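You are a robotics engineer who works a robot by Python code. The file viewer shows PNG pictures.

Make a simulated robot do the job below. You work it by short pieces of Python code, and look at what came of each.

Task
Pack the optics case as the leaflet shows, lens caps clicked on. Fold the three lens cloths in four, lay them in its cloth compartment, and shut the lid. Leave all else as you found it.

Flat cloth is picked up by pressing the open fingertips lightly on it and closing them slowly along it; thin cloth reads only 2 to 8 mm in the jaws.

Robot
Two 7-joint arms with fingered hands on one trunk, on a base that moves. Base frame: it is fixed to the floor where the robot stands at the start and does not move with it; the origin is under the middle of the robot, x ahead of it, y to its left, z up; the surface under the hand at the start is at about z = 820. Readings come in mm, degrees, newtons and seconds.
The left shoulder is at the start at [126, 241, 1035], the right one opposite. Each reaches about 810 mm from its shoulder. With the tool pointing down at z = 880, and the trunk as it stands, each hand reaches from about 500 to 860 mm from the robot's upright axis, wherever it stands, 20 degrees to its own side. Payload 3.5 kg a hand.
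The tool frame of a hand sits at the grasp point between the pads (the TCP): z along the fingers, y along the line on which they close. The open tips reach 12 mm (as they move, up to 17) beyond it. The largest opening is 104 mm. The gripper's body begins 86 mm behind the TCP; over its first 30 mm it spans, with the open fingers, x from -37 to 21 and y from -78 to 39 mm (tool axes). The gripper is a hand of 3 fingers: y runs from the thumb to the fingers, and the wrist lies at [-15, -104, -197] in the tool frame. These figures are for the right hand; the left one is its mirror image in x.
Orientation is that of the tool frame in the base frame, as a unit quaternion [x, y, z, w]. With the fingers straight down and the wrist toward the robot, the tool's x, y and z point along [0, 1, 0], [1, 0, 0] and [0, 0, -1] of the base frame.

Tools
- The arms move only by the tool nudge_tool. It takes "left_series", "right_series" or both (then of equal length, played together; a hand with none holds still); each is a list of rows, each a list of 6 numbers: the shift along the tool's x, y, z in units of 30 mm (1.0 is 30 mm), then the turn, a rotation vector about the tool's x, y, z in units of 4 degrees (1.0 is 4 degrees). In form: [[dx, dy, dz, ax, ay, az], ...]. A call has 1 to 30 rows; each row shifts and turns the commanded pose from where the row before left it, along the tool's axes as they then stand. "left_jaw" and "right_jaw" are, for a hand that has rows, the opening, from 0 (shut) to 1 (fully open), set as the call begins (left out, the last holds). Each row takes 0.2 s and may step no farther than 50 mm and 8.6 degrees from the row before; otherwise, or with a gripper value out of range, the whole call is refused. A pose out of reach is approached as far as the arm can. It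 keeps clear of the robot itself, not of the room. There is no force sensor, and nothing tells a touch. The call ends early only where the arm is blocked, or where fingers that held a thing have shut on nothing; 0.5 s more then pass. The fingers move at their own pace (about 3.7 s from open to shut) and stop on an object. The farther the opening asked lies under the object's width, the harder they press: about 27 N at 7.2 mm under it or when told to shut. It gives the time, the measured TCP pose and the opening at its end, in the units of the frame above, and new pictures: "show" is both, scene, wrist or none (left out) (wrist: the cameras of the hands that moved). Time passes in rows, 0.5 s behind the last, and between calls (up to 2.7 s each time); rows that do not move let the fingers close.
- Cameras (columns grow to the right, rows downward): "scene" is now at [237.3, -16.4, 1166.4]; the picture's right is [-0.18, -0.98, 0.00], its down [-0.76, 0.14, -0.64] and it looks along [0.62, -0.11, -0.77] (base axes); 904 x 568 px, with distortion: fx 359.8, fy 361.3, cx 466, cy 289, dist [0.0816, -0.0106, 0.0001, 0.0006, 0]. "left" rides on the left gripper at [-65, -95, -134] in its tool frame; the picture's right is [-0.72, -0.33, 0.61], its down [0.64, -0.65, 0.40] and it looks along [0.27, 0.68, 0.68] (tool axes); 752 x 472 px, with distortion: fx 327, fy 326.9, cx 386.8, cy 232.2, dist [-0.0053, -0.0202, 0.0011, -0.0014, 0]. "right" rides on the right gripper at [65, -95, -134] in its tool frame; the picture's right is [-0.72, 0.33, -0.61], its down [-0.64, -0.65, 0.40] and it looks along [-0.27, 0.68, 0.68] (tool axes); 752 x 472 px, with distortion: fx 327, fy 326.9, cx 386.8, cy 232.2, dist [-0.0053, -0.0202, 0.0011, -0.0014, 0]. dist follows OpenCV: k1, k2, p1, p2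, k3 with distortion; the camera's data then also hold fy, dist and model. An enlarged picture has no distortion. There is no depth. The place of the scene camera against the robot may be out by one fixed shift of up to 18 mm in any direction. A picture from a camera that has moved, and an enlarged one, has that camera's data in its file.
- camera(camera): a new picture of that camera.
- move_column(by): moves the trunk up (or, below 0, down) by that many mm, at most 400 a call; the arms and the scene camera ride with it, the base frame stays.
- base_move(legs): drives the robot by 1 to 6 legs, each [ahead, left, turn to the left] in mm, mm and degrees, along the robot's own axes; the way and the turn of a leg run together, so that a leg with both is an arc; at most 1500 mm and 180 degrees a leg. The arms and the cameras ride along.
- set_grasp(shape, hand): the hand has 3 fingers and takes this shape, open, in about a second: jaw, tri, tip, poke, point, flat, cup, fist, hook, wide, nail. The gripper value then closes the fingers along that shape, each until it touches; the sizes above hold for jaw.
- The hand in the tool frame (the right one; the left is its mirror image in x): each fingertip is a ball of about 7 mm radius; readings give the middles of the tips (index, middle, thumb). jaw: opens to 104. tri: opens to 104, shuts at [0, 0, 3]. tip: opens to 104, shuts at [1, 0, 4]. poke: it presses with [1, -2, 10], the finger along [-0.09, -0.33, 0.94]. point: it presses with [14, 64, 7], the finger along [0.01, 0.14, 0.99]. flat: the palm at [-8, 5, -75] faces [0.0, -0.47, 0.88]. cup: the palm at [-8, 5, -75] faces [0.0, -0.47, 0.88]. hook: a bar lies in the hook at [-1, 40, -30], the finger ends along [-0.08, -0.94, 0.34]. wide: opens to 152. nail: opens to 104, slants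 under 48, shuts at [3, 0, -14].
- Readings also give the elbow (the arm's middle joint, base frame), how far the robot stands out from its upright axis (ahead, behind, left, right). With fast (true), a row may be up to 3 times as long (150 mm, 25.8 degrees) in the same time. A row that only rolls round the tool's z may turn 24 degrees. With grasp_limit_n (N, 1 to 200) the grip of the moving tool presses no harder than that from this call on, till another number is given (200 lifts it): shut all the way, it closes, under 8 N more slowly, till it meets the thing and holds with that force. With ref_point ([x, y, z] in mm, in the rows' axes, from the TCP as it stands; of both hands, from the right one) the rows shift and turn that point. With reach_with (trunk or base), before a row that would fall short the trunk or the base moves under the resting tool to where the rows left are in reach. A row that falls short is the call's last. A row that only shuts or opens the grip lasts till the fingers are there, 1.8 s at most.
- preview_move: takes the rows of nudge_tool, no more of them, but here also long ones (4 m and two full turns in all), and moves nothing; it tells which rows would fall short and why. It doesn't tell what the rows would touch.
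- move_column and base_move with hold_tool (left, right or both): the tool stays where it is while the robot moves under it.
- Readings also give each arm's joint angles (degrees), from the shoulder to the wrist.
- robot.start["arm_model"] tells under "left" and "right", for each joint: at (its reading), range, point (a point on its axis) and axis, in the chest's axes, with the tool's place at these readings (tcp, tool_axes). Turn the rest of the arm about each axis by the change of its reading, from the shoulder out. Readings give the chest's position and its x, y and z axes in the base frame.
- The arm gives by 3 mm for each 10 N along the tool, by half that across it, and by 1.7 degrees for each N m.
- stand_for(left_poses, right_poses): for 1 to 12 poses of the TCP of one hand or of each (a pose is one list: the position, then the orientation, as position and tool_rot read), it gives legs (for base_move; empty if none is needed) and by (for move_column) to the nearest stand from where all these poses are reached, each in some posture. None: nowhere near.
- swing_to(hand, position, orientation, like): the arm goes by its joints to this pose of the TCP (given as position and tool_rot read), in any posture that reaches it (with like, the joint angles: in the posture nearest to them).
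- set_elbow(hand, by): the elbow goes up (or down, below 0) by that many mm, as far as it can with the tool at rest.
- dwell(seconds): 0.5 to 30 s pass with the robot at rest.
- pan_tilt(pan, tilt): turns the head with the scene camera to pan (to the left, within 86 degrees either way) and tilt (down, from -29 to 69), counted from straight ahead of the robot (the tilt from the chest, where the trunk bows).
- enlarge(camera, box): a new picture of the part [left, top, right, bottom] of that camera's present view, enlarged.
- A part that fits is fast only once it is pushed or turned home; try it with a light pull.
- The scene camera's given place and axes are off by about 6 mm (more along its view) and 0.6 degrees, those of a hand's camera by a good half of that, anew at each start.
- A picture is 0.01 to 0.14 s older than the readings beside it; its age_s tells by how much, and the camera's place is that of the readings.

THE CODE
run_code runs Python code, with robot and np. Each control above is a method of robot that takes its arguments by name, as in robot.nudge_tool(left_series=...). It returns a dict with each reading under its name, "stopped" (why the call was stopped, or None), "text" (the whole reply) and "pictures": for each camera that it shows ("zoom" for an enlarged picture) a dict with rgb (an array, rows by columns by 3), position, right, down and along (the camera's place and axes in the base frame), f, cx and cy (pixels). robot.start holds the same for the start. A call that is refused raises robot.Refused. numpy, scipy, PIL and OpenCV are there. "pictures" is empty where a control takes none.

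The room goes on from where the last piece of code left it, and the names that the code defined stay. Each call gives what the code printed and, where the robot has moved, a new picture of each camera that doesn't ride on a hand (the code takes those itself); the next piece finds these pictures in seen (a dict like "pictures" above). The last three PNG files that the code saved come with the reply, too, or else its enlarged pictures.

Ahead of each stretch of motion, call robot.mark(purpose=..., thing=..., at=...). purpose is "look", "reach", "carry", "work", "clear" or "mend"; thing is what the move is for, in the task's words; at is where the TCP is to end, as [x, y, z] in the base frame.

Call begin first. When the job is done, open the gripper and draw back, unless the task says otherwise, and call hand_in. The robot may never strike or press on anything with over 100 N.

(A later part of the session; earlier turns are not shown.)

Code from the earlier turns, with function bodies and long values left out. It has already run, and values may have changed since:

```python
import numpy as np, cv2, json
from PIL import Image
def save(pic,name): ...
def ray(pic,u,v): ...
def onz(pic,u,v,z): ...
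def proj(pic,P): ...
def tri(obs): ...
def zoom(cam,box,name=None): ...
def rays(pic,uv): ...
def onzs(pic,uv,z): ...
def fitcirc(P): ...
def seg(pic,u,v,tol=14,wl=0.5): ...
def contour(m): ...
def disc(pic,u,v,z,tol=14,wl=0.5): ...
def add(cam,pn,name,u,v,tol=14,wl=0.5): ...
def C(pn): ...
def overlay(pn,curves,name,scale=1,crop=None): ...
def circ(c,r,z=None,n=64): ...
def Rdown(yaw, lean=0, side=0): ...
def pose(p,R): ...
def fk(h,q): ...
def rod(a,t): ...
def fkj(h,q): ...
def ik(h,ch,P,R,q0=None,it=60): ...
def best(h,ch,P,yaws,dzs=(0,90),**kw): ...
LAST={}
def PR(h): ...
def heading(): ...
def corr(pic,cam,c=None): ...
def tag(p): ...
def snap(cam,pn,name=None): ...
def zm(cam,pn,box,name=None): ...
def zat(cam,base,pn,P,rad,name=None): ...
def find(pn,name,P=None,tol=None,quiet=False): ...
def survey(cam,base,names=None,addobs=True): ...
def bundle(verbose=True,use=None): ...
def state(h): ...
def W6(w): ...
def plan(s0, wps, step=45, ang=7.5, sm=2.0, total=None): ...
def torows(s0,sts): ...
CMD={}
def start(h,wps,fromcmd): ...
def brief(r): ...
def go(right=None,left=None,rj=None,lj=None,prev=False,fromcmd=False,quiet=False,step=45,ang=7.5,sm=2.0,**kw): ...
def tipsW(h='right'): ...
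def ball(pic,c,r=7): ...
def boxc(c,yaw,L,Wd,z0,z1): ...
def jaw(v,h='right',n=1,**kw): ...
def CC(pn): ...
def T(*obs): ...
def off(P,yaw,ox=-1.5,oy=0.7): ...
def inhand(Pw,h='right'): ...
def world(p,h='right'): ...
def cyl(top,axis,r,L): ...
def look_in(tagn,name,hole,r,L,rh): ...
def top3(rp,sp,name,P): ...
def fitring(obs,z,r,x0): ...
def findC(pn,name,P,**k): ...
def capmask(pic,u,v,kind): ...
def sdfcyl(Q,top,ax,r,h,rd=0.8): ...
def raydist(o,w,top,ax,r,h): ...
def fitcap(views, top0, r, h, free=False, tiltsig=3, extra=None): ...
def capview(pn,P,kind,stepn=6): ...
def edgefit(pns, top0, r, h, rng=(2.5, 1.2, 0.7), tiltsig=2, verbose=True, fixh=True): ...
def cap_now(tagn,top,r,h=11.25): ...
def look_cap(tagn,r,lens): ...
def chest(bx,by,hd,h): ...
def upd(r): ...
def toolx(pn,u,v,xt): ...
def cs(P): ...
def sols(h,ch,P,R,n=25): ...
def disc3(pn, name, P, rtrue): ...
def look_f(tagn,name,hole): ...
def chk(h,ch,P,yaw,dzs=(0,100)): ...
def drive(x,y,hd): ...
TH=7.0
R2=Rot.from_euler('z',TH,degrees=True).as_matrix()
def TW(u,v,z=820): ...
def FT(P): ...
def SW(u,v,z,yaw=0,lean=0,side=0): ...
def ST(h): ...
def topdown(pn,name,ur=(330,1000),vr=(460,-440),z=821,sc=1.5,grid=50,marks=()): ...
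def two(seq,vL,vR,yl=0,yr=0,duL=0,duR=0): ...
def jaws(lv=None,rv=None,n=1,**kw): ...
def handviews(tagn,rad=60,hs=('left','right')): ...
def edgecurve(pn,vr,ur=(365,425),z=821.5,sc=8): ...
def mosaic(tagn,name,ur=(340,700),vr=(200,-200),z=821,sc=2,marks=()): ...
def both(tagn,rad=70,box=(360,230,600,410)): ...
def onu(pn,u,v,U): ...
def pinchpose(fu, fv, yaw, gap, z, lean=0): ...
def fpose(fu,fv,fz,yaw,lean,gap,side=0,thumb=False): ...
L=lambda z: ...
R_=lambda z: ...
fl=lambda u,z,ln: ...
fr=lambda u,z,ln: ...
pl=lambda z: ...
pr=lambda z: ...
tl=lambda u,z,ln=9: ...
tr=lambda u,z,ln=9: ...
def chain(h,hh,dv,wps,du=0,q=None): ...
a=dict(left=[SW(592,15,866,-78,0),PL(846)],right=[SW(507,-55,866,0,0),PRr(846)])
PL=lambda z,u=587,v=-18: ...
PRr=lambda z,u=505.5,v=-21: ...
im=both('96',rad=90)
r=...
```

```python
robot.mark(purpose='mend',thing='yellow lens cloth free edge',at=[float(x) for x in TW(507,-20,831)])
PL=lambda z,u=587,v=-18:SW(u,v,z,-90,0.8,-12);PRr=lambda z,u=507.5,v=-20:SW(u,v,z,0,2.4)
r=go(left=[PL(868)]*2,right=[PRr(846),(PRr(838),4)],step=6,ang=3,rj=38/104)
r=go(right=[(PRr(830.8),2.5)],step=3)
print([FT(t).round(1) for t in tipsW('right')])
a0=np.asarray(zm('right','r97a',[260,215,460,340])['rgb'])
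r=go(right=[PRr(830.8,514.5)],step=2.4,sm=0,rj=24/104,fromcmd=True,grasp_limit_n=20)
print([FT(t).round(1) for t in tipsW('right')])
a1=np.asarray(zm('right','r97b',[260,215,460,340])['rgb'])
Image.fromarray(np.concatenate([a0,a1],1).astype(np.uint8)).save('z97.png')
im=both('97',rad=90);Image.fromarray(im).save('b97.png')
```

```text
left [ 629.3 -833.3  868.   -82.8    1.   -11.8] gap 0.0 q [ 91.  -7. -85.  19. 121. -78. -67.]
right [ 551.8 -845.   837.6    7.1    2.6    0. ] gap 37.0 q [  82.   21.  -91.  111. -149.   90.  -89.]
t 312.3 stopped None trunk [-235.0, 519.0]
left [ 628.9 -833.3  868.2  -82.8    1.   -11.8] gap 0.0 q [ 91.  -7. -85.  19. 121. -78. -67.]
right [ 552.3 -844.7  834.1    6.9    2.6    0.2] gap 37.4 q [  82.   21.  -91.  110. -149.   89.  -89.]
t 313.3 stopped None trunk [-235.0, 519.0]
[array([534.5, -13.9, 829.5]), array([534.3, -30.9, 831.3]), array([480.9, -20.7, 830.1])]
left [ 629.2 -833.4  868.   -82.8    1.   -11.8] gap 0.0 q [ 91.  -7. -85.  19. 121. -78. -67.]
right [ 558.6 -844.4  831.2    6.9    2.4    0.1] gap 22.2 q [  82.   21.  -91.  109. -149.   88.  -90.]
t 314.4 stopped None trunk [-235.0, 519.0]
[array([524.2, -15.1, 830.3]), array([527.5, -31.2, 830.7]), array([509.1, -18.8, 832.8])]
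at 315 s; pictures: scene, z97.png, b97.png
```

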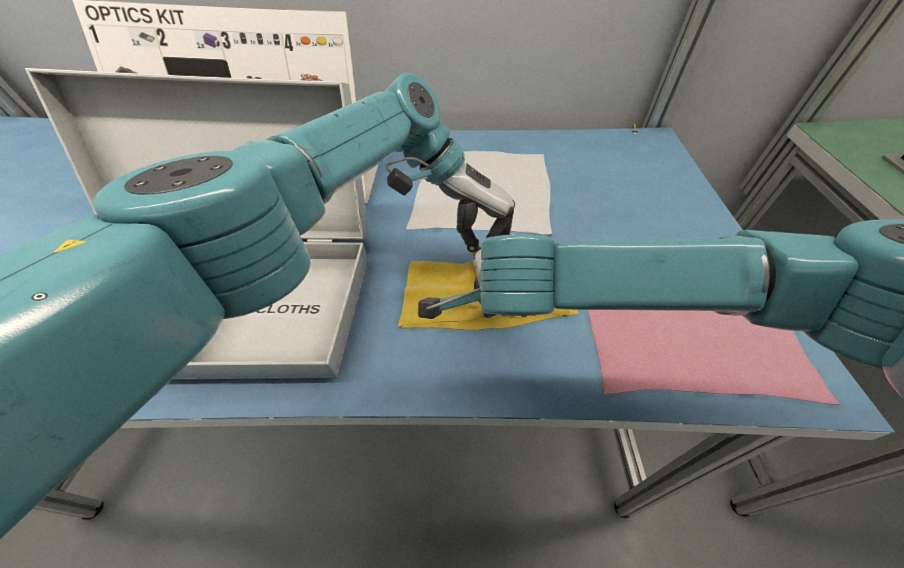

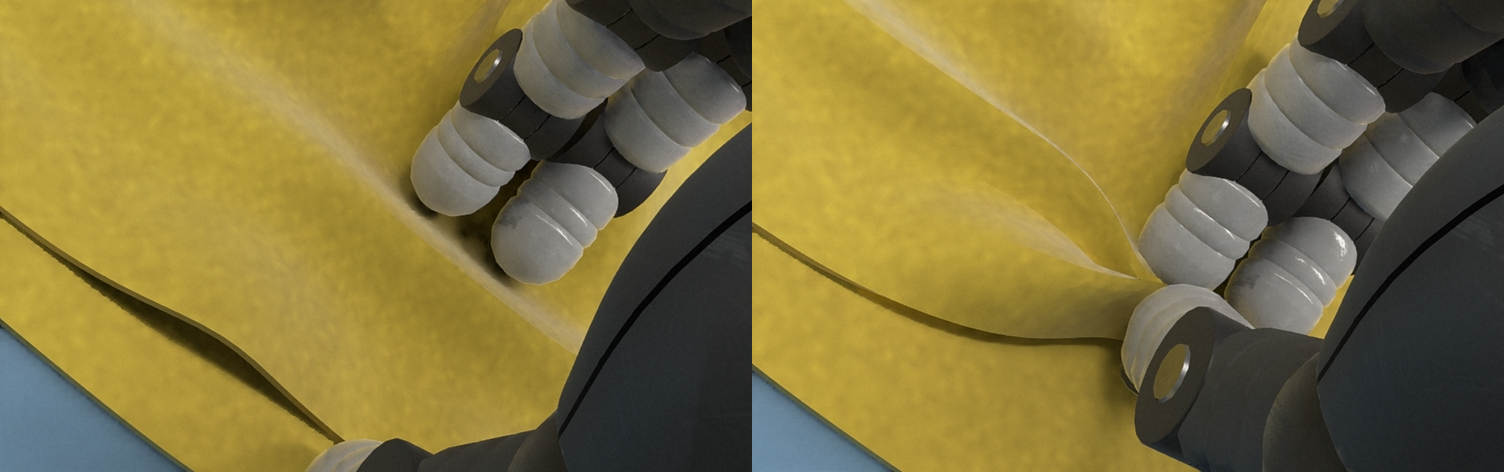

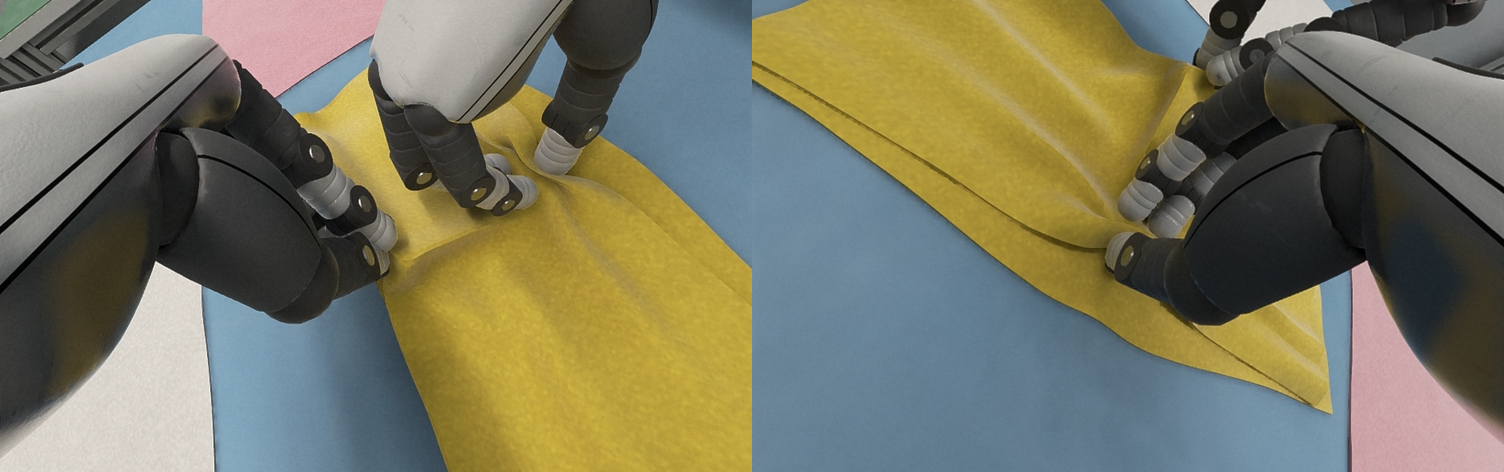

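```python
snap('scene','s98');zm('scene','s98z',[380,200,600,340],'s98z.png')
for yw,ln in ((0,-35),(0,-25),(20,-30),(35,-20)):
    print(yw,ln)
    r=go(left=[SW(587,-10,885,-90,0,-6),SW(540,130,895,-90,0),SW(530,130,895,-90,0),SW(530,130,895,-90,0),SW(495,-18,850,-90,0),SW(495,-18,831,-90,0),SW(495,-18,1000,-90,0)],
     right=[SW(514,-20,850,0,2),SW(520,-20,860,0,0),SW(592,-20,835,yw,0),SW(592,-20,845,yw,ln),SW(592,-20,845,yw,ln),SW(592,-20,845,yw,ln),SW(592,-20,1000,yw,ln)],prev=True,step=45)
print(chain('right',100,0,[SW(592,-20,831,0,0),SW(592,-20,845,0,-35),SW(592,-20,1000,0,-35)]),chain('left',100,0,[SW(540,130,895,-90,0),SW(495,-18,831,-90,0),SW(495,-18,1000,-90,0)]))
for dv in (200,260): print(chain('right',100,dv,[SW(592,dv-20,1000,0,-35),SW(560,215,950,0,-35),SW(560,345,842,0,-35)]),chain('left',100,dv,[SW(495,dv-18,1000,-90,0),SW(463,215,950,-90,0),SW(463,345,842,-90,0)]))
```

```text
0 -35
14 rows: every row is in reach
left fingertips at the last pose, as now bent (base frame): [[534.0, -838.0, 1000.0], [551.0, -839.0, 998.0], [542.0, -832.0, 998.0]]
right fingertips at the last pose, as now bent (base frame): [[640.0, -827.0, 992.0], [644.0, -844.0, 991.0], [625.0, -835.0, 1004.0]]
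0 -25
14 rows: every row is in reach
left fingertips at the last pose, as now bent (base frame): [[534.0, -838.0, 1000.0], [551.0, -839.0, 998.0], [542.0, -832.0, 998.0]]
right fingertips at the last pose, as now bent (base frame): [[642.0, -827.0, 993.0], [646.0, -844.0, 992.0], [625.0, -835.0, 1002.0]]
20 -30
14 rows: left hand would fall short: row 10, 11 (row 10: the arm would meet the other arm; short by 13.0 mm and 0.0 degrees; another posture of the arm reaches the last pose; with reach_with the robot looks for a place from which the rows are in reach)
right hand would fall short: row 10 (row 10: the arm would meet the other arm; short by 19.0 mm and 2.0 degrees; another posture of the arm reaches the last pose; with reach_with the robot looks for a place from which the rows are in reach)
left fingertips at the last pose, as now bent (base frame): [[534.0, -838.0, 1000.0], [551.0, -839.0, 998.0], [542.0, -832.0, 998.0]]
right fingertips at the last pose, as now bent (base frame): [[639.0, -826.0, 992.0], [648.0, -840.0, 991.0], [626.0, -839.0, 1003.0]]
35 -20
14 rows: every row is in reach
left fingertips at the last pose, as now bent (base frame): [[534.0, -838.0, 1000.0], [551.0, -839.0, 998.0], [542.0, -832.0, 998.0]]
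right fingertips at the last pose, as now bent (base frame): [[637.0, -825.0, 994.0], [650.0, -836.0, 993.0], [627.0, -841.0, 1002.0]]
[(33, 87), (19, 33), (18, 31)] [(44, 82), (42, 84), (41, 87)]
[(18, 31), (21, 47), (-155, 2)] [(42, 87), (43, 100), (41, 102)]
[(18, 31), (28, 60), (-92, 2)] [(42, 87), (41, 94), (42, 101)]
at 315 s; pictures: scene, s98z.png
```

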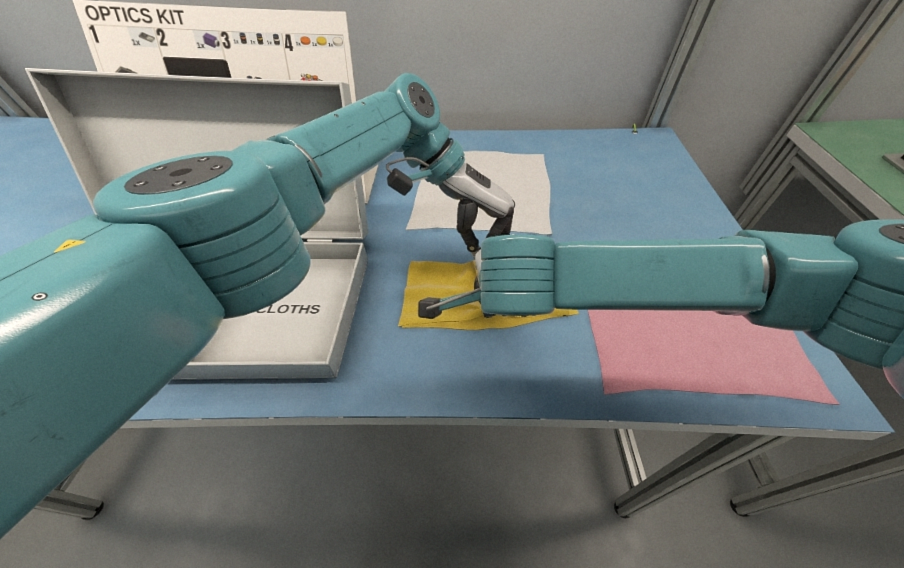

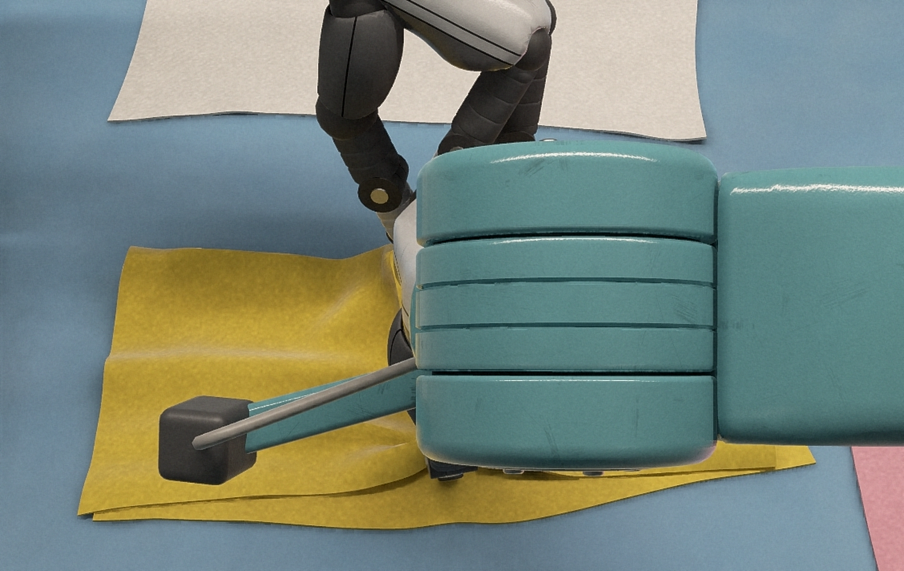

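```python
for ln in (-20,-25,-30):
  for dv in (260,300,340):
    print(ln,dv,chain('right',100,dv,[SW(592,dv-20,1000,0,ln),SW(550,215,950,0,ln),SW(550,345,842,0,ln)]),chain('left',100,dv,[SW(495,dv-18,1000,-90,0),SW(455,215,950,-90,0),SW(455,345,842,-90,0)]))
for ln in (-15,-20,-25):
    print(ln)
    r=go(left=[SW(587,-10,885,-90,0,-6),SW(540,130,895,-90,0),SW(530,130,895,-90,0),SW(530,130,895,-90,0),SW(505,-18,850,-90,0),SW(505,-18,831,-90,0),SW(505,-18,1000,-90,0)],
     right=[SW(514,-20,850,0,2),SW(520,-20,860,0,0),SW(592,-20,835,0,0),SW(592,-20,845,0,ln),SW(592,-20,845,0,ln),SW(592,-20,845,0,ln),SW(592,-20,1000,0,ln)],prev=True,step=20)
```

```text
-20 260 [(31, 64), (36, 84), (16, 58)] [(42, 87), (41, 96), (40, 103)]
-20 300 [(31, 64), (36, 89), (24, 68)] [(42, 87), (34, 91), (42, 102)]
-20 340 [(31, 64), (36, 92), (32, 75)] [(42, 87), (27, 84), (45, 98)]
-25 260 [(28, 56), (34, 78), (13, 50)] [(42, 87), (41, 96), (40, 103)]
-25 300 [(28, 56), (34, 83), (22, 61)] [(42, 87), (34, 91), (42, 102)]
-25 340 [(28, 56), (34, 86), (30, 69)] [(42, 87), (27, 84), (45, 98)]
-30 260 [(24, 45), (31, 72), (9, 38)] [(42, 87), (41, 96), (40, 103)]
-30 300 [(24, 45), (31, 76), (19, 52)] [(42, 87), (34, 91), (42, 102)]
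-30 340 [(24, 45), (31, 80), (27, 62)] [(42, 87), (27, 84), (45, 98)]
-15
29 rows: left hand would fall short: row 17, 18, 23, 25, 27 (row 17: the arm would meet the other arm; short by 6.0 mm and 0.0 degrees; another posture of the arm reaches the last pose; with reach_with the robot looks for a place from which the rows are in reach)
left fingertips at the last pose, as now bent (base frame): [[544.0, -837.0, 1000.0], [561.0, -838.0, 998.0], [552.0, -831.0, 998.0]]
right fingertips at the last pose, as now bent (base frame): [[643.0, -827.0, 994.0], [647.0, -844.0, 994.0], [625.0, -835.0, 1000.0]]
-20
29 rows: left hand would fall short: row 17, 18, 24, 26, 28 (row 17: the arm would meet the other arm; short by 4.0 mm and 0.0 degrees; another posture of the arm reaches the last pose; with reach_with the robot looks for a place from which the rows are in reach)
left fingertips at the last pose, as now bent (base frame): [[544.0, -837.0, 1000.0], [561.0, -838.0, 998.0], [552.0, -831.0, 998.0]]
right fingertips at the last pose, as now bent (base frame): [[643.0, -827.0, 994.0], [647.0, -844.0, 994.0], [625.0, -835.0, 1002.0]]
-25
29 rows: left hand would fall short: row 24, 26, 28 (row 24: the arm would meet the other arm; short by 12.0 mm and 0.0 degrees; another posture of the arm reaches the last pose; with reach_with the robot looks for a place from which the rows are in reach)
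left fingertips at the last pose, as now bent (base frame): [[544.0, -837.0, 1000.0], [561.0, -838.0, 998.0], [552.0, -831.0, 998.0]]
right fingertips at the last pose, as now bent (base frame): [[642.0, -827.0, 992.0], [646.0, -844.0, 992.0], [625.0, -835.0, 1002.0]]
at 315 s; pictures: scene
```

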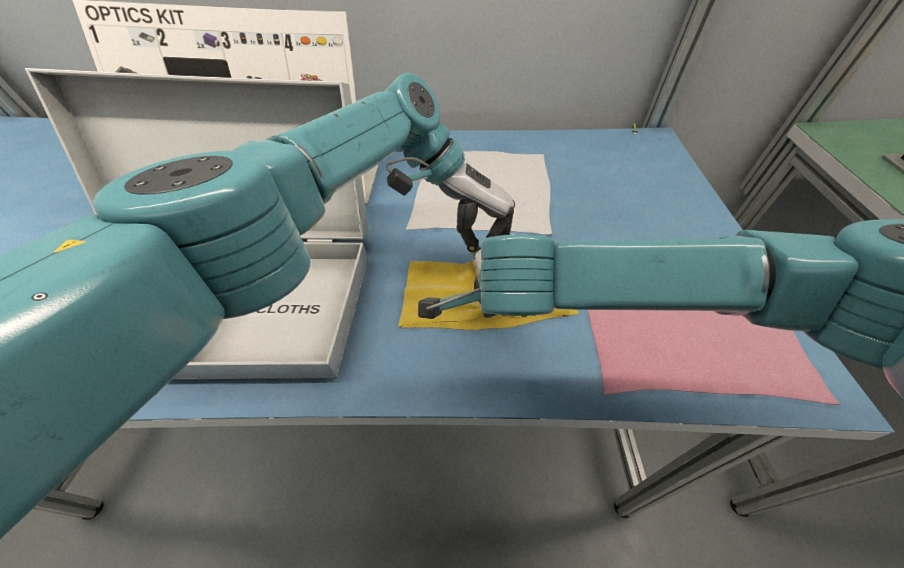

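```python
robot.mark(purpose='mend',thing='yellow lens cloth crease',at=[float(x) for x in TW(588,-20,850)])
a=dict(left=[SW(587,-12,880,-90,0,-8),SW(570,70,890,-90,0,0),SW(510,120,890,-90,0),SW(497,110,885,-90,0)],right=[SW(514.5,-20,846,0,2),SW(516,-20,860,0,0),SW(550,-20,862,0,0),SW(588,-20,852,0,0.4)])
r=go(**a,prev=True,step=25,fromcmd=True)
if 'every row' in r['text']:
    r=go(right=[SW(514.5,-20,838,0,2.4)],step=8,fromcmd=True,quiet=True)
    r=go(**a,step=25,lj=46/104,rj=40/104)
    im=both('99',rad=90);Image.fromarray(im).save('b99.png')
    mosaic('99','m99.png',ur=(440,640),vr=(140,-180),z=822,sc=2.4,marks=[FT(t)[:2] for t in tipsW('right')])
```

```text
10 rows: every row is in reach
left fingertips at the last pose, as now bent (base frame): [[519.0, -711.0, 885.0], [536.0, -712.0, 883.0], [527.0, -705.0, 883.0]]
right fingertips at the last pose, as now bent (base frame): [[640.0, -828.0, 849.0], [644.0, -845.0, 849.0], [621.0, -837.0, 850.0]]
left [ 527.2 -717.   884.9  -83.3   -0.    -0.1] gap 46.0 q [ 94.  40. -92.  95. 110. -56. -45.]
right [ 631.3 -835.4  851.8    7.     0.2    0.1] gap 41.0 q [  86.   18.  -87.   91. -140.   79. -102.]
t 318.8 stopped None trunk [-235.0, 519.0]
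at 319 s; pictures: scene, b99.png, m99.png
```

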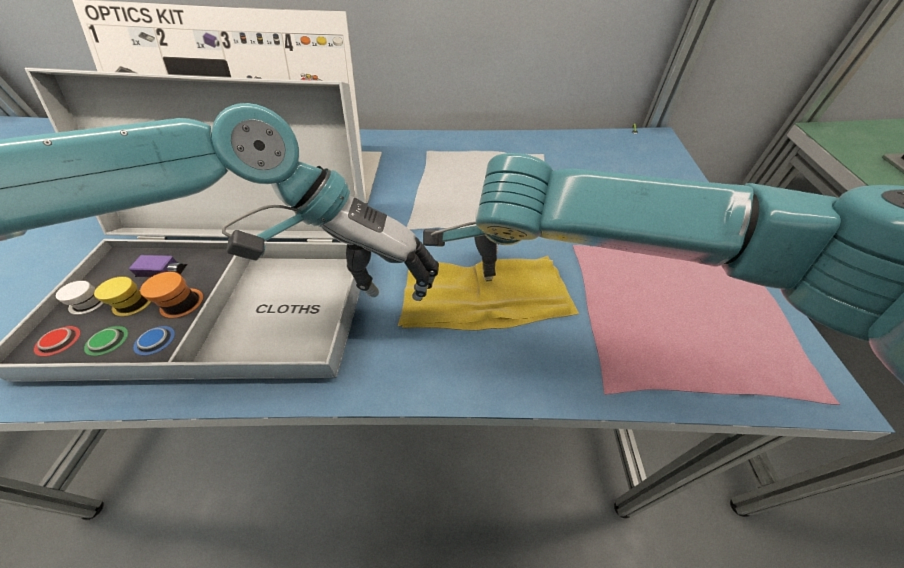

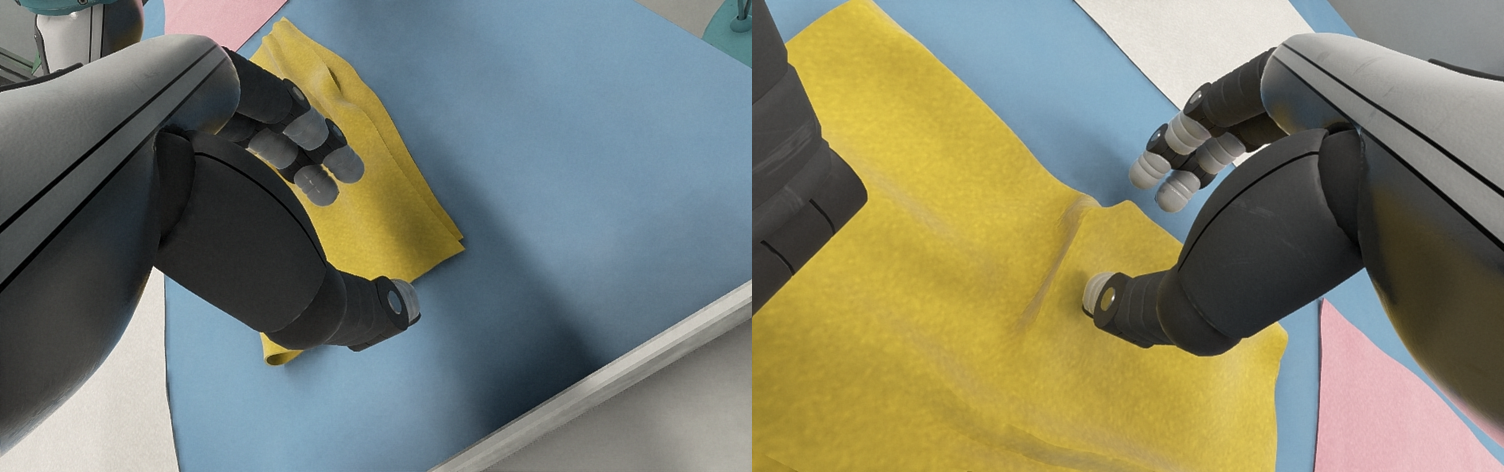

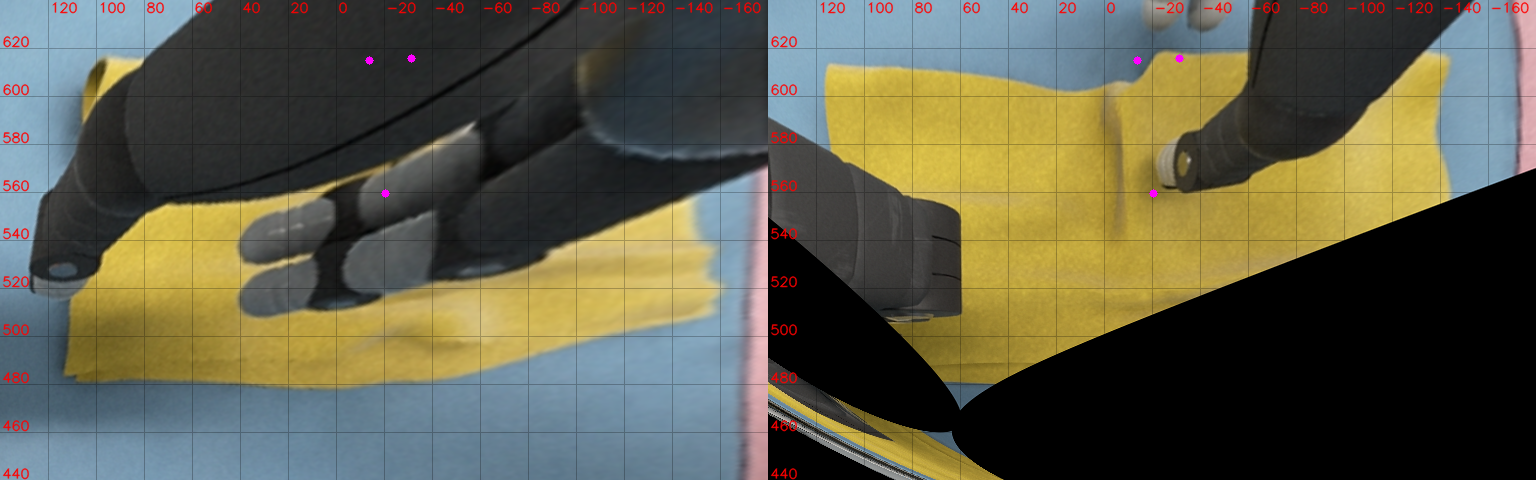

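```python
snap('scene','s99');zm('scene','s99z',[390,235,590,350],'s99z.png')
topdown('s99z','t99.png',ur=(450,650),vr=(150,-190),z=822,sc=3,grid=20,marks=[FT(t)[:2] for t in tipsW('right')])
for nm,obs in dict(bump=[('r99_x',1130-752,200)]).items(): print(FT(onz(*obs[0],828)) if False else '')
```

```text
at 319 s; pictures: s99z.png, t99.png
```

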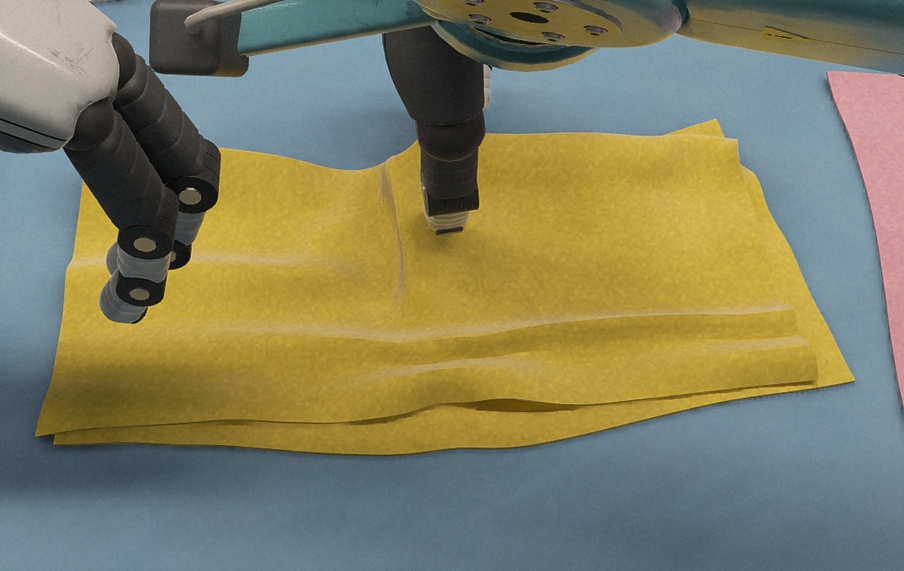

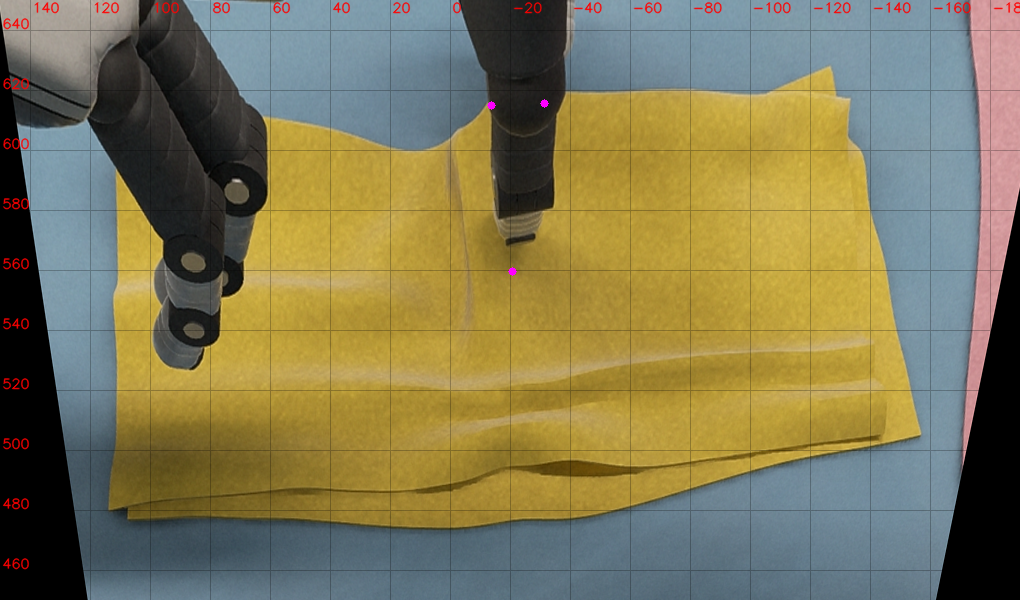

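```python
pr=lambda z,ln=0.4:SW(592,-12,z,0,ln)
r=go(right=[pr(840),(pr(831.6),3)],step=7)
print([FT(t).round(1) for t in tipsW('right')])
r=jaws(None,0,grasp_limit_n=15)
a0=np.asarray(zm('right','r100a',[250,190,490,340])['rgb'])
r=go(right=[(pr(838),4),SW(594,-12,850,0,-8),SW(596,-12,853,0,-30)],step=8,ang=6,fromcmd=True)
print(LAST['right_fingertips'])
a1=np.asarray(zm('right','r100b',[250,190,490,340])['rgb'])
Image.fromarray(np.concatenate([a0,a1],1).astype(np.uint8)).save('z100.png')
snap('scene','s100');zm('scene','s100z',[390,235,590,350],'s100z.png')
topdown('s100z','t100.png',ur=(450,650),vr=(150,-190),z=822,sc=3,grid=20)
```

```text
left [ 526.9 -717.3  885.1  -83.3   -0.    -0.1] gap 46.0 q [ 94.  40. -92.  95. 110. -56. -45.]
right [ 635.2 -826.4  833.6    7.     0.2    0.2] gap 40.1 q [  84.   15.  -88.   87. -142.   77. -102.]
t 320.7 stopped None trunk [-235.0, 519.0]
[array([619.7,  -5.3, 829.2]), array([620.5, -22.9, 829.9]), array([564.3, -12.3, 830.4])]
right gap 0.4 tips [[3.1, -3.5, 2.1], [-12.6, -4.3, 2.4], [-1.2, -18.2, 1.8]] [592.8 -11.2 833.2  -0.    0.5  -0.2]
t 323.4 None
left [ 527.2 -717.2  885.2  -83.3   -0.    -0.1] gap 46.0 q [ 94.  40. -92.  95. 110. -56. -45.]
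right [ 638.1 -826.1  852.9    7.1  -30.    -0.2] gap 0.0 q [  90.    1.  -80.   46. -110.   85. -134.]
t 325.6 stopped None trunk [-235.0, 519.0]
[[7.1, -1.4, 3.0], [-9.8, -1.7, 3.7], [0.3, -14.9, 3.9]]
at 326 s; pictures: scene, z100.png, s100z.png, t100.png
```

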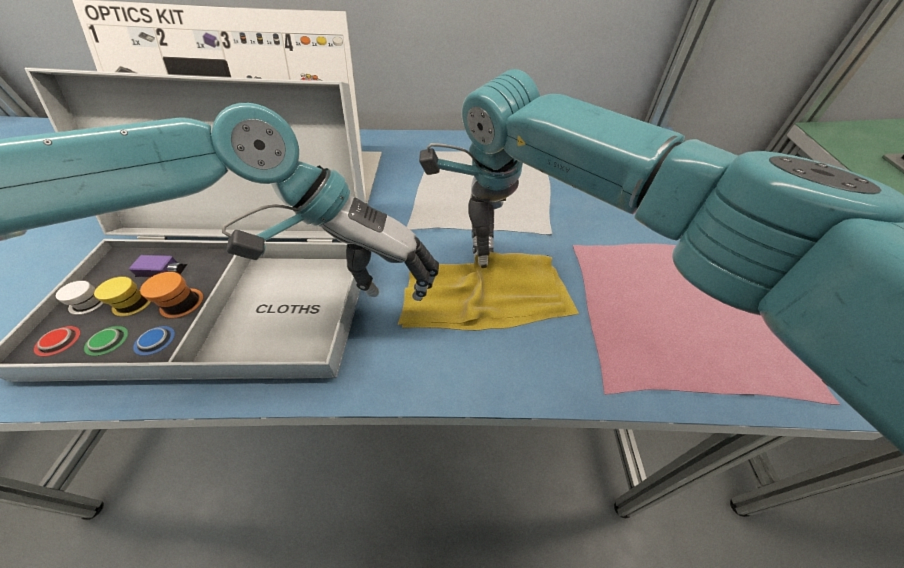

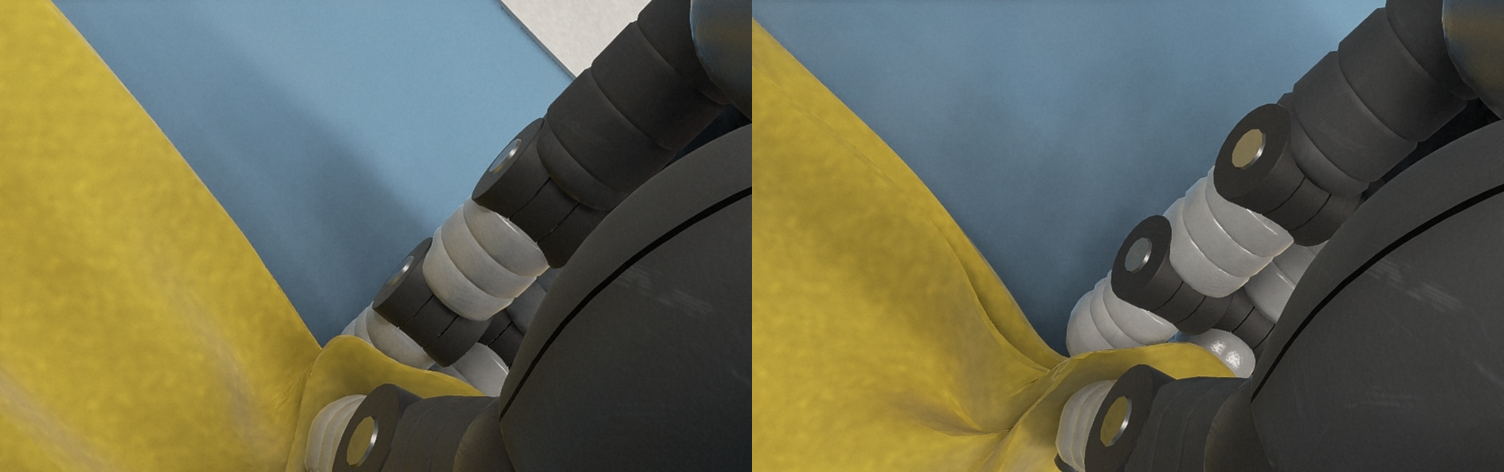

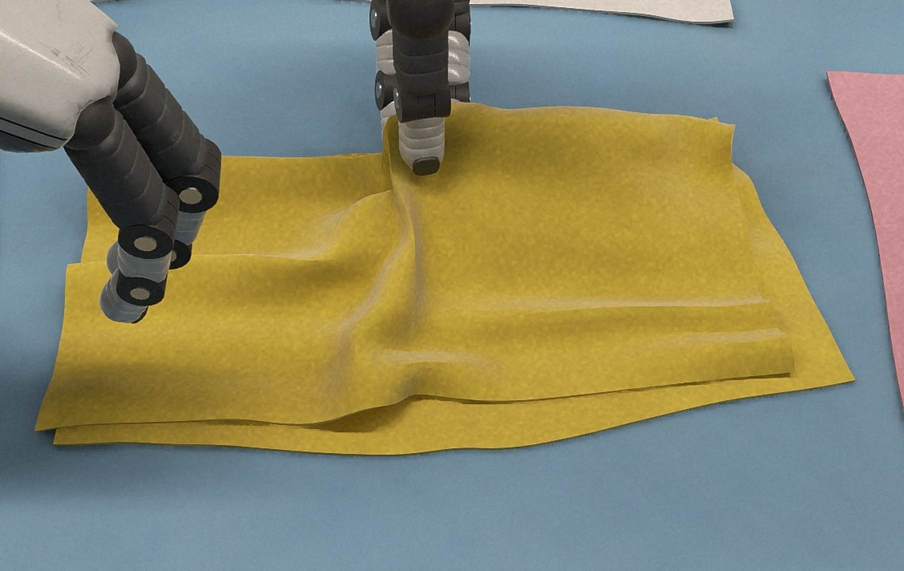

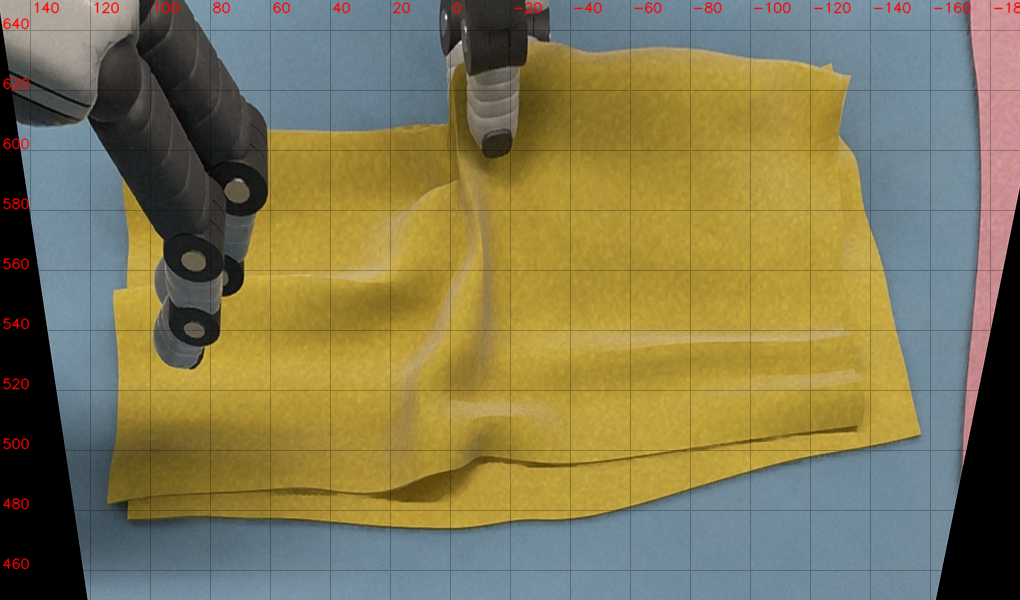

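```python
robot.mark(purpose='reach',thing='yellow lens cloth free edge',at=[float(x) for x in TW(492,-22,831)])
PL=lambda z,u=492,v=-22:SW(u,v,z,-90,0.0)
a=dict(left=[SW(492,40,872,-90,0),PL(852),PL(843)],right=[SW(599,-12,853,0,-30),SW(602,-12,853,0,-30),SW(602,-12,853,0,-30)])
r=go(**a,prev=True,step=25)
if 'every row' in r['text']:
    r=go(**a,step=25)
    im=both('101',rad=70);Image.fromarray(im).save('b101.png')
    mosaic('101','m101.png',ur=(440,640),vr=(140,-180),z=822,sc=2.4,marks=[FT(t)[:2] for t in tipsW('left')])
    print([FT(t).round(1) for t in tipsW('left')])
```

```text
8 rows: every row is in reach
left fingertips at the last pose, as now bent (base frame): [[534.0, -879.0, 839.0], [551.0, -877.0, 839.0], [533.0, -818.0, 840.0]]
right fingertips at the last pose, as now bent (base frame): [[642.0, -819.0, 851.0], [643.0, -836.0, 850.0], [631.0, -827.0, 858.0]]
left [ 536.2 -848.8  843.   -82.8   -0.    -0.2] gap 46.0 q [ 92.  20. -96.  87. 100. -48. -31.]
right [ 644.9 -825.9  853.     6.6  -29.8   -0.2] gap 0.0 q [  90.   -1.  -80.   43. -110.   84. -136.]
t 327.6 stopped None trunk [-235.0, 519.0]
[array([486.4, -51.9, 838.8]), array([502.5, -52.4, 839.2]), array([491.4,   9.6, 840.1])]
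at 328 s; pictures: scene, b101.png, m101.png
```

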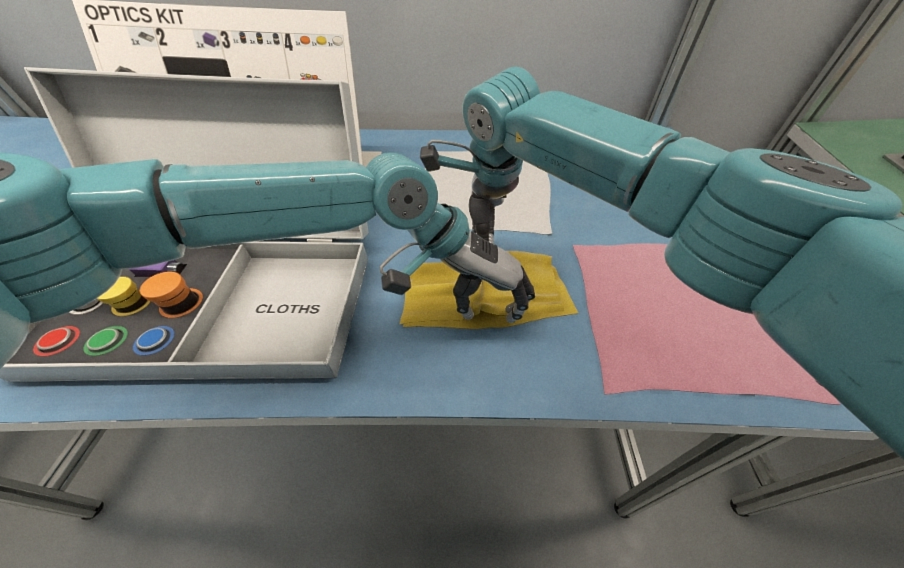

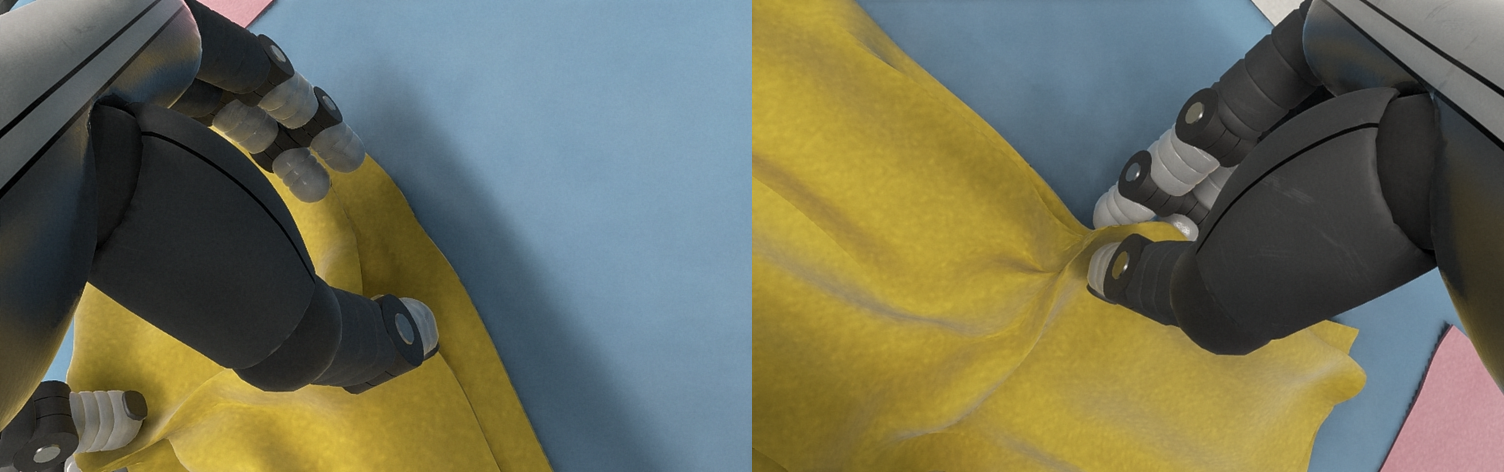

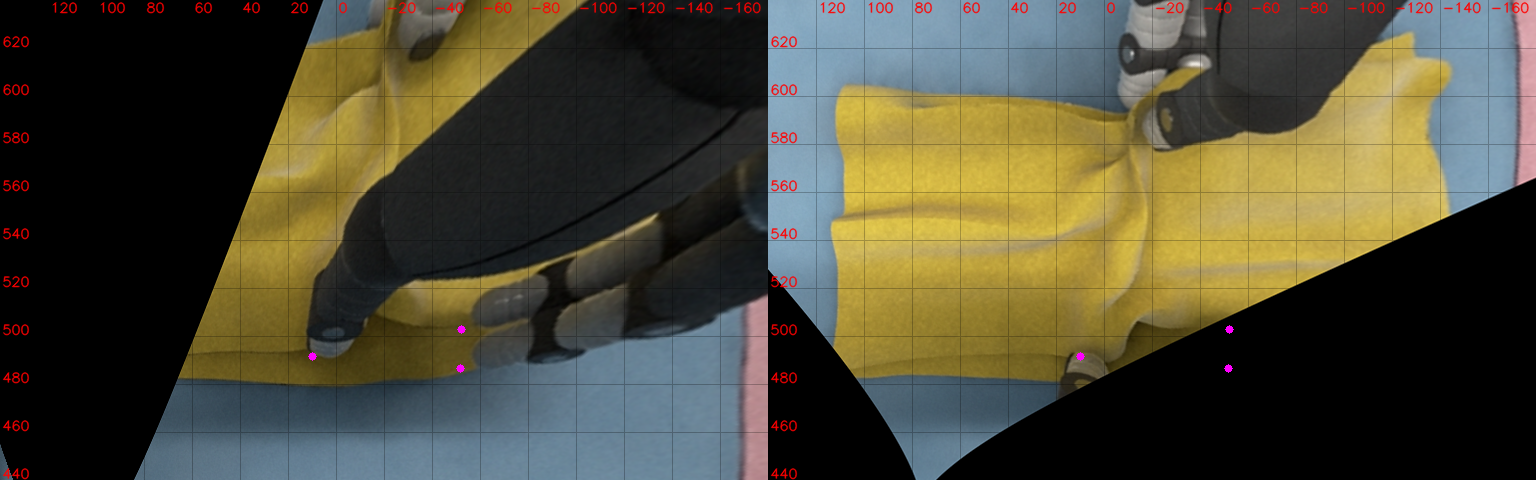

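```python
PL=lambda z,u=496.5,v=-22:SW(u,v,z,-90,0.3)
r=go(left=[PL(838),(PL(831.2),3)],step=5)
print([FT(t).round(1) for t in tipsW('left')])
r=go(left=[PL(831.2,v=-6)],step=2.0,sm=0,lj=0,fromcmd=True,grasp_limit_n=15)
print([FT(t).round(1) for t in tipsW('left')],LAST['left_fingertips'])
a0=np.asarray(zm('left','l102a',[290,200,530,350])['rgb'])
snap('scene','s102');zm('scene','s102z',[390,235,590,350],'s102z.png')
Image.fromarray(a0.astype(np.uint8)).save('z102.png')
```

```text
left [ 540.9 -848.6  833.3  -83.2    0.2    0.2] gap 46.2 q [ 91.  19. -97.  85. 102. -46. -34.]
right [ 644.7 -825.9  852.8    6.6  -29.8   -0.2] gap 0.0 q [  90.   -1.  -80.   43. -110.   84. -136.]
t 329.3 stopped None trunk [-235.0, 519.0]
[array([490.9, -52.3, 829.2]), array([507. , -52.9, 829.8]), array([496.8,  10.1, 830.1])]
left [ 539.3 -833.7  832.9  -83.2    0.4    0.2] gap 9.1 q [ 91.  22. -96.  86. 102. -47. -35.]
right [ 644.8 -826.2  853.     6.6  -29.8   -0.2] gap 0.0 q [  90.   -1.  -80.   43. -110.   84. -136.]
t 331.4 stopped None trunk [-235.0, 519.0]
[array([490.6, -16.8, 828.7]), array([507.5,  -7.6, 828.8]), array([496.9,  13. , 830.1])] [[-6.0, 9.5, 4.2], [10.9, 0.3, 4.1], [0.2, -20.3, 2.7]]
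at 332 s; pictures: scene, s102z.png, z102.png
```

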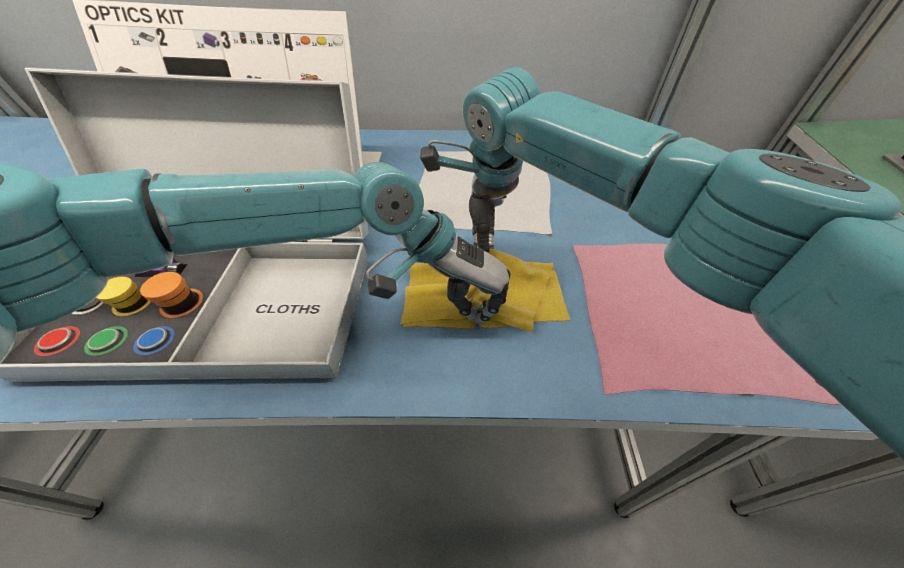

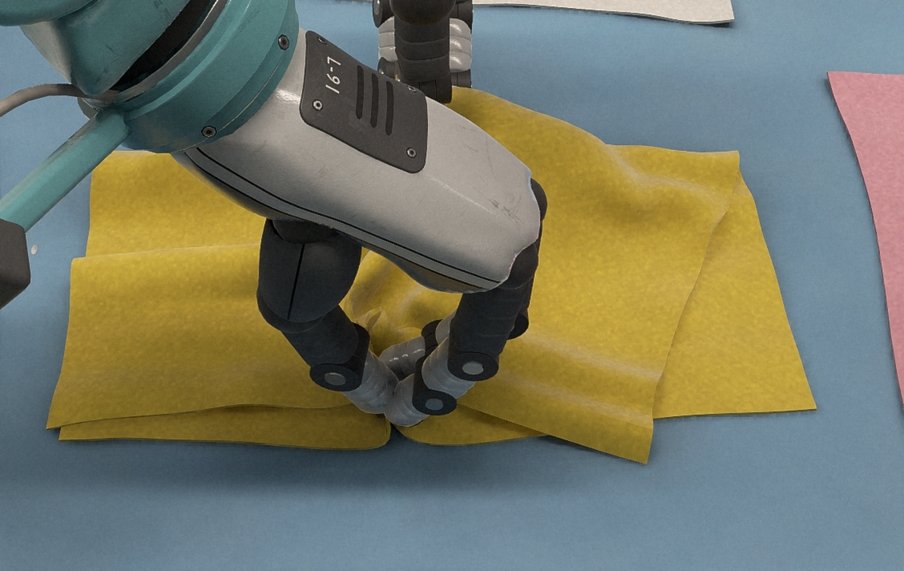

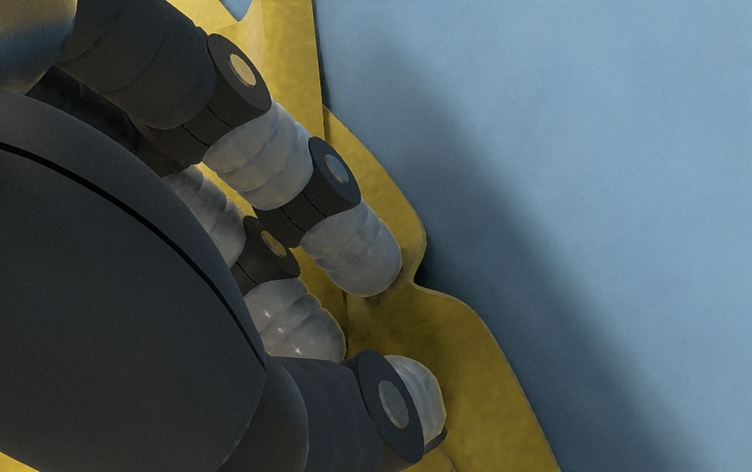

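```python
a0=np.asarray(zm('left','l103a',[300,220,480,335])['rgb'])
robot.mark(purpose='work',thing='yellow lens cloth (second fold)',at=[float(x) for x in PL(870,v=-8)[:3]])
r=go(left=[(PL(838,v=-6),4),PL(868,v=-8)],right=[SW(602,-12,856,0,-30),SW(601,-12,870,0,-30)],step=10,fromcmd=True)
print(LAST['left_fingertips'],LAST['right_fingertips'])
a1=np.asarray(zm('left','l103b',[300,220,480,335])['rgb'])
Image.fromarray(np.concatenate([a0,a1],1).astype(np.uint8)).save('z103.png')
snap('scene','s103');zm('scene','s103z',[390,235,590,350],'s103z.png')
```

```text
!! stopped in row 6 (left hand) : the held thing left the tool; the commanded pose is now the measured one
clock: 333.5
left_position: [539.1, -834.3, 864.2]
left_tool_rot: [0.998, 0.059, 0.002, 0.003]
left_finger_gap: 0.0
left_shape: jaw
left_fingertips: [[-5.2, -0.3, 3.0], [11.2, -2.1, 2.1], [1.7, -8.6, 2.0]]
left_joint angles: [93.6, 22.4, -94.5, 88.3, 102.6, -49.5, -32.5]
left_elbow: [374.0, -507.0, 1099.0]
right_position: [644.8, -826.3, 868.4]
right_tool_rot: [0.643, 0.722, -0.193, -0.17]
right_finger_gap: 0.0
right_shape: jaw
right_fingertips: [[7.1, -1.4, 3.0], [-9.8, -1.7, 3.7], [0.3, -14.9, 3.9]]
right_joint angles: [91.5, -0.4, -79.2, 44.1, -109.4, 85.8, -135.3]
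right_elbow: [458.0, -1040.0, 1094.0]
left joints allow a turn about the tool's z of: [10.0, -150.0]
right joints allow a turn about the tool's z of: [20.0, -30.0]
trunk travel left (down, up): [-235.0, 519.0]
robot x, y, heading: [45.5, -886.5, 7.8]
stands out: [680.0, 240.0, 390.0, 300.0]
chest position: [114.2, -874.3, 1141.1]
chest axes: [[0.9736, 0.1334, -0.1852], [-0.1357, 0.9907, 0.0], [0.1835, 0.0251, 0.9827]]
head pan, tilt: [0.1, 49.9]
stopped in row 6 (left hand): the held thing left the tool; the commanded pose is now the measured one
left [ 539.1 -834.3  864.2  -83.2    0.4    0.2] gap 0.0 q [ 94.  22. -94.  88. 103. -50. -32.]
right [ 644.8 -826.3  868.4    6.6  -29.8   -0.2] gap 0.0 q [  92.   -0.  -79.   44. -109.   86. -135.]
t 333.5 stopped stopped in row 6 (left hand): the held thing left the tool; the commanded pose is now the measured one trunk [-235.0, 519.0]
[[-5.2, -0.3, 3.0], [11.2, -2.1, 2.1], [1.7, -8.6, 2.0]] [[7.1, -1.4, 3.0], [-9.8, -1.7, 3.7], [0.3, -14.9, 3.9]]
at 333 s; pictures: scene, z103.png, s103z.png
```

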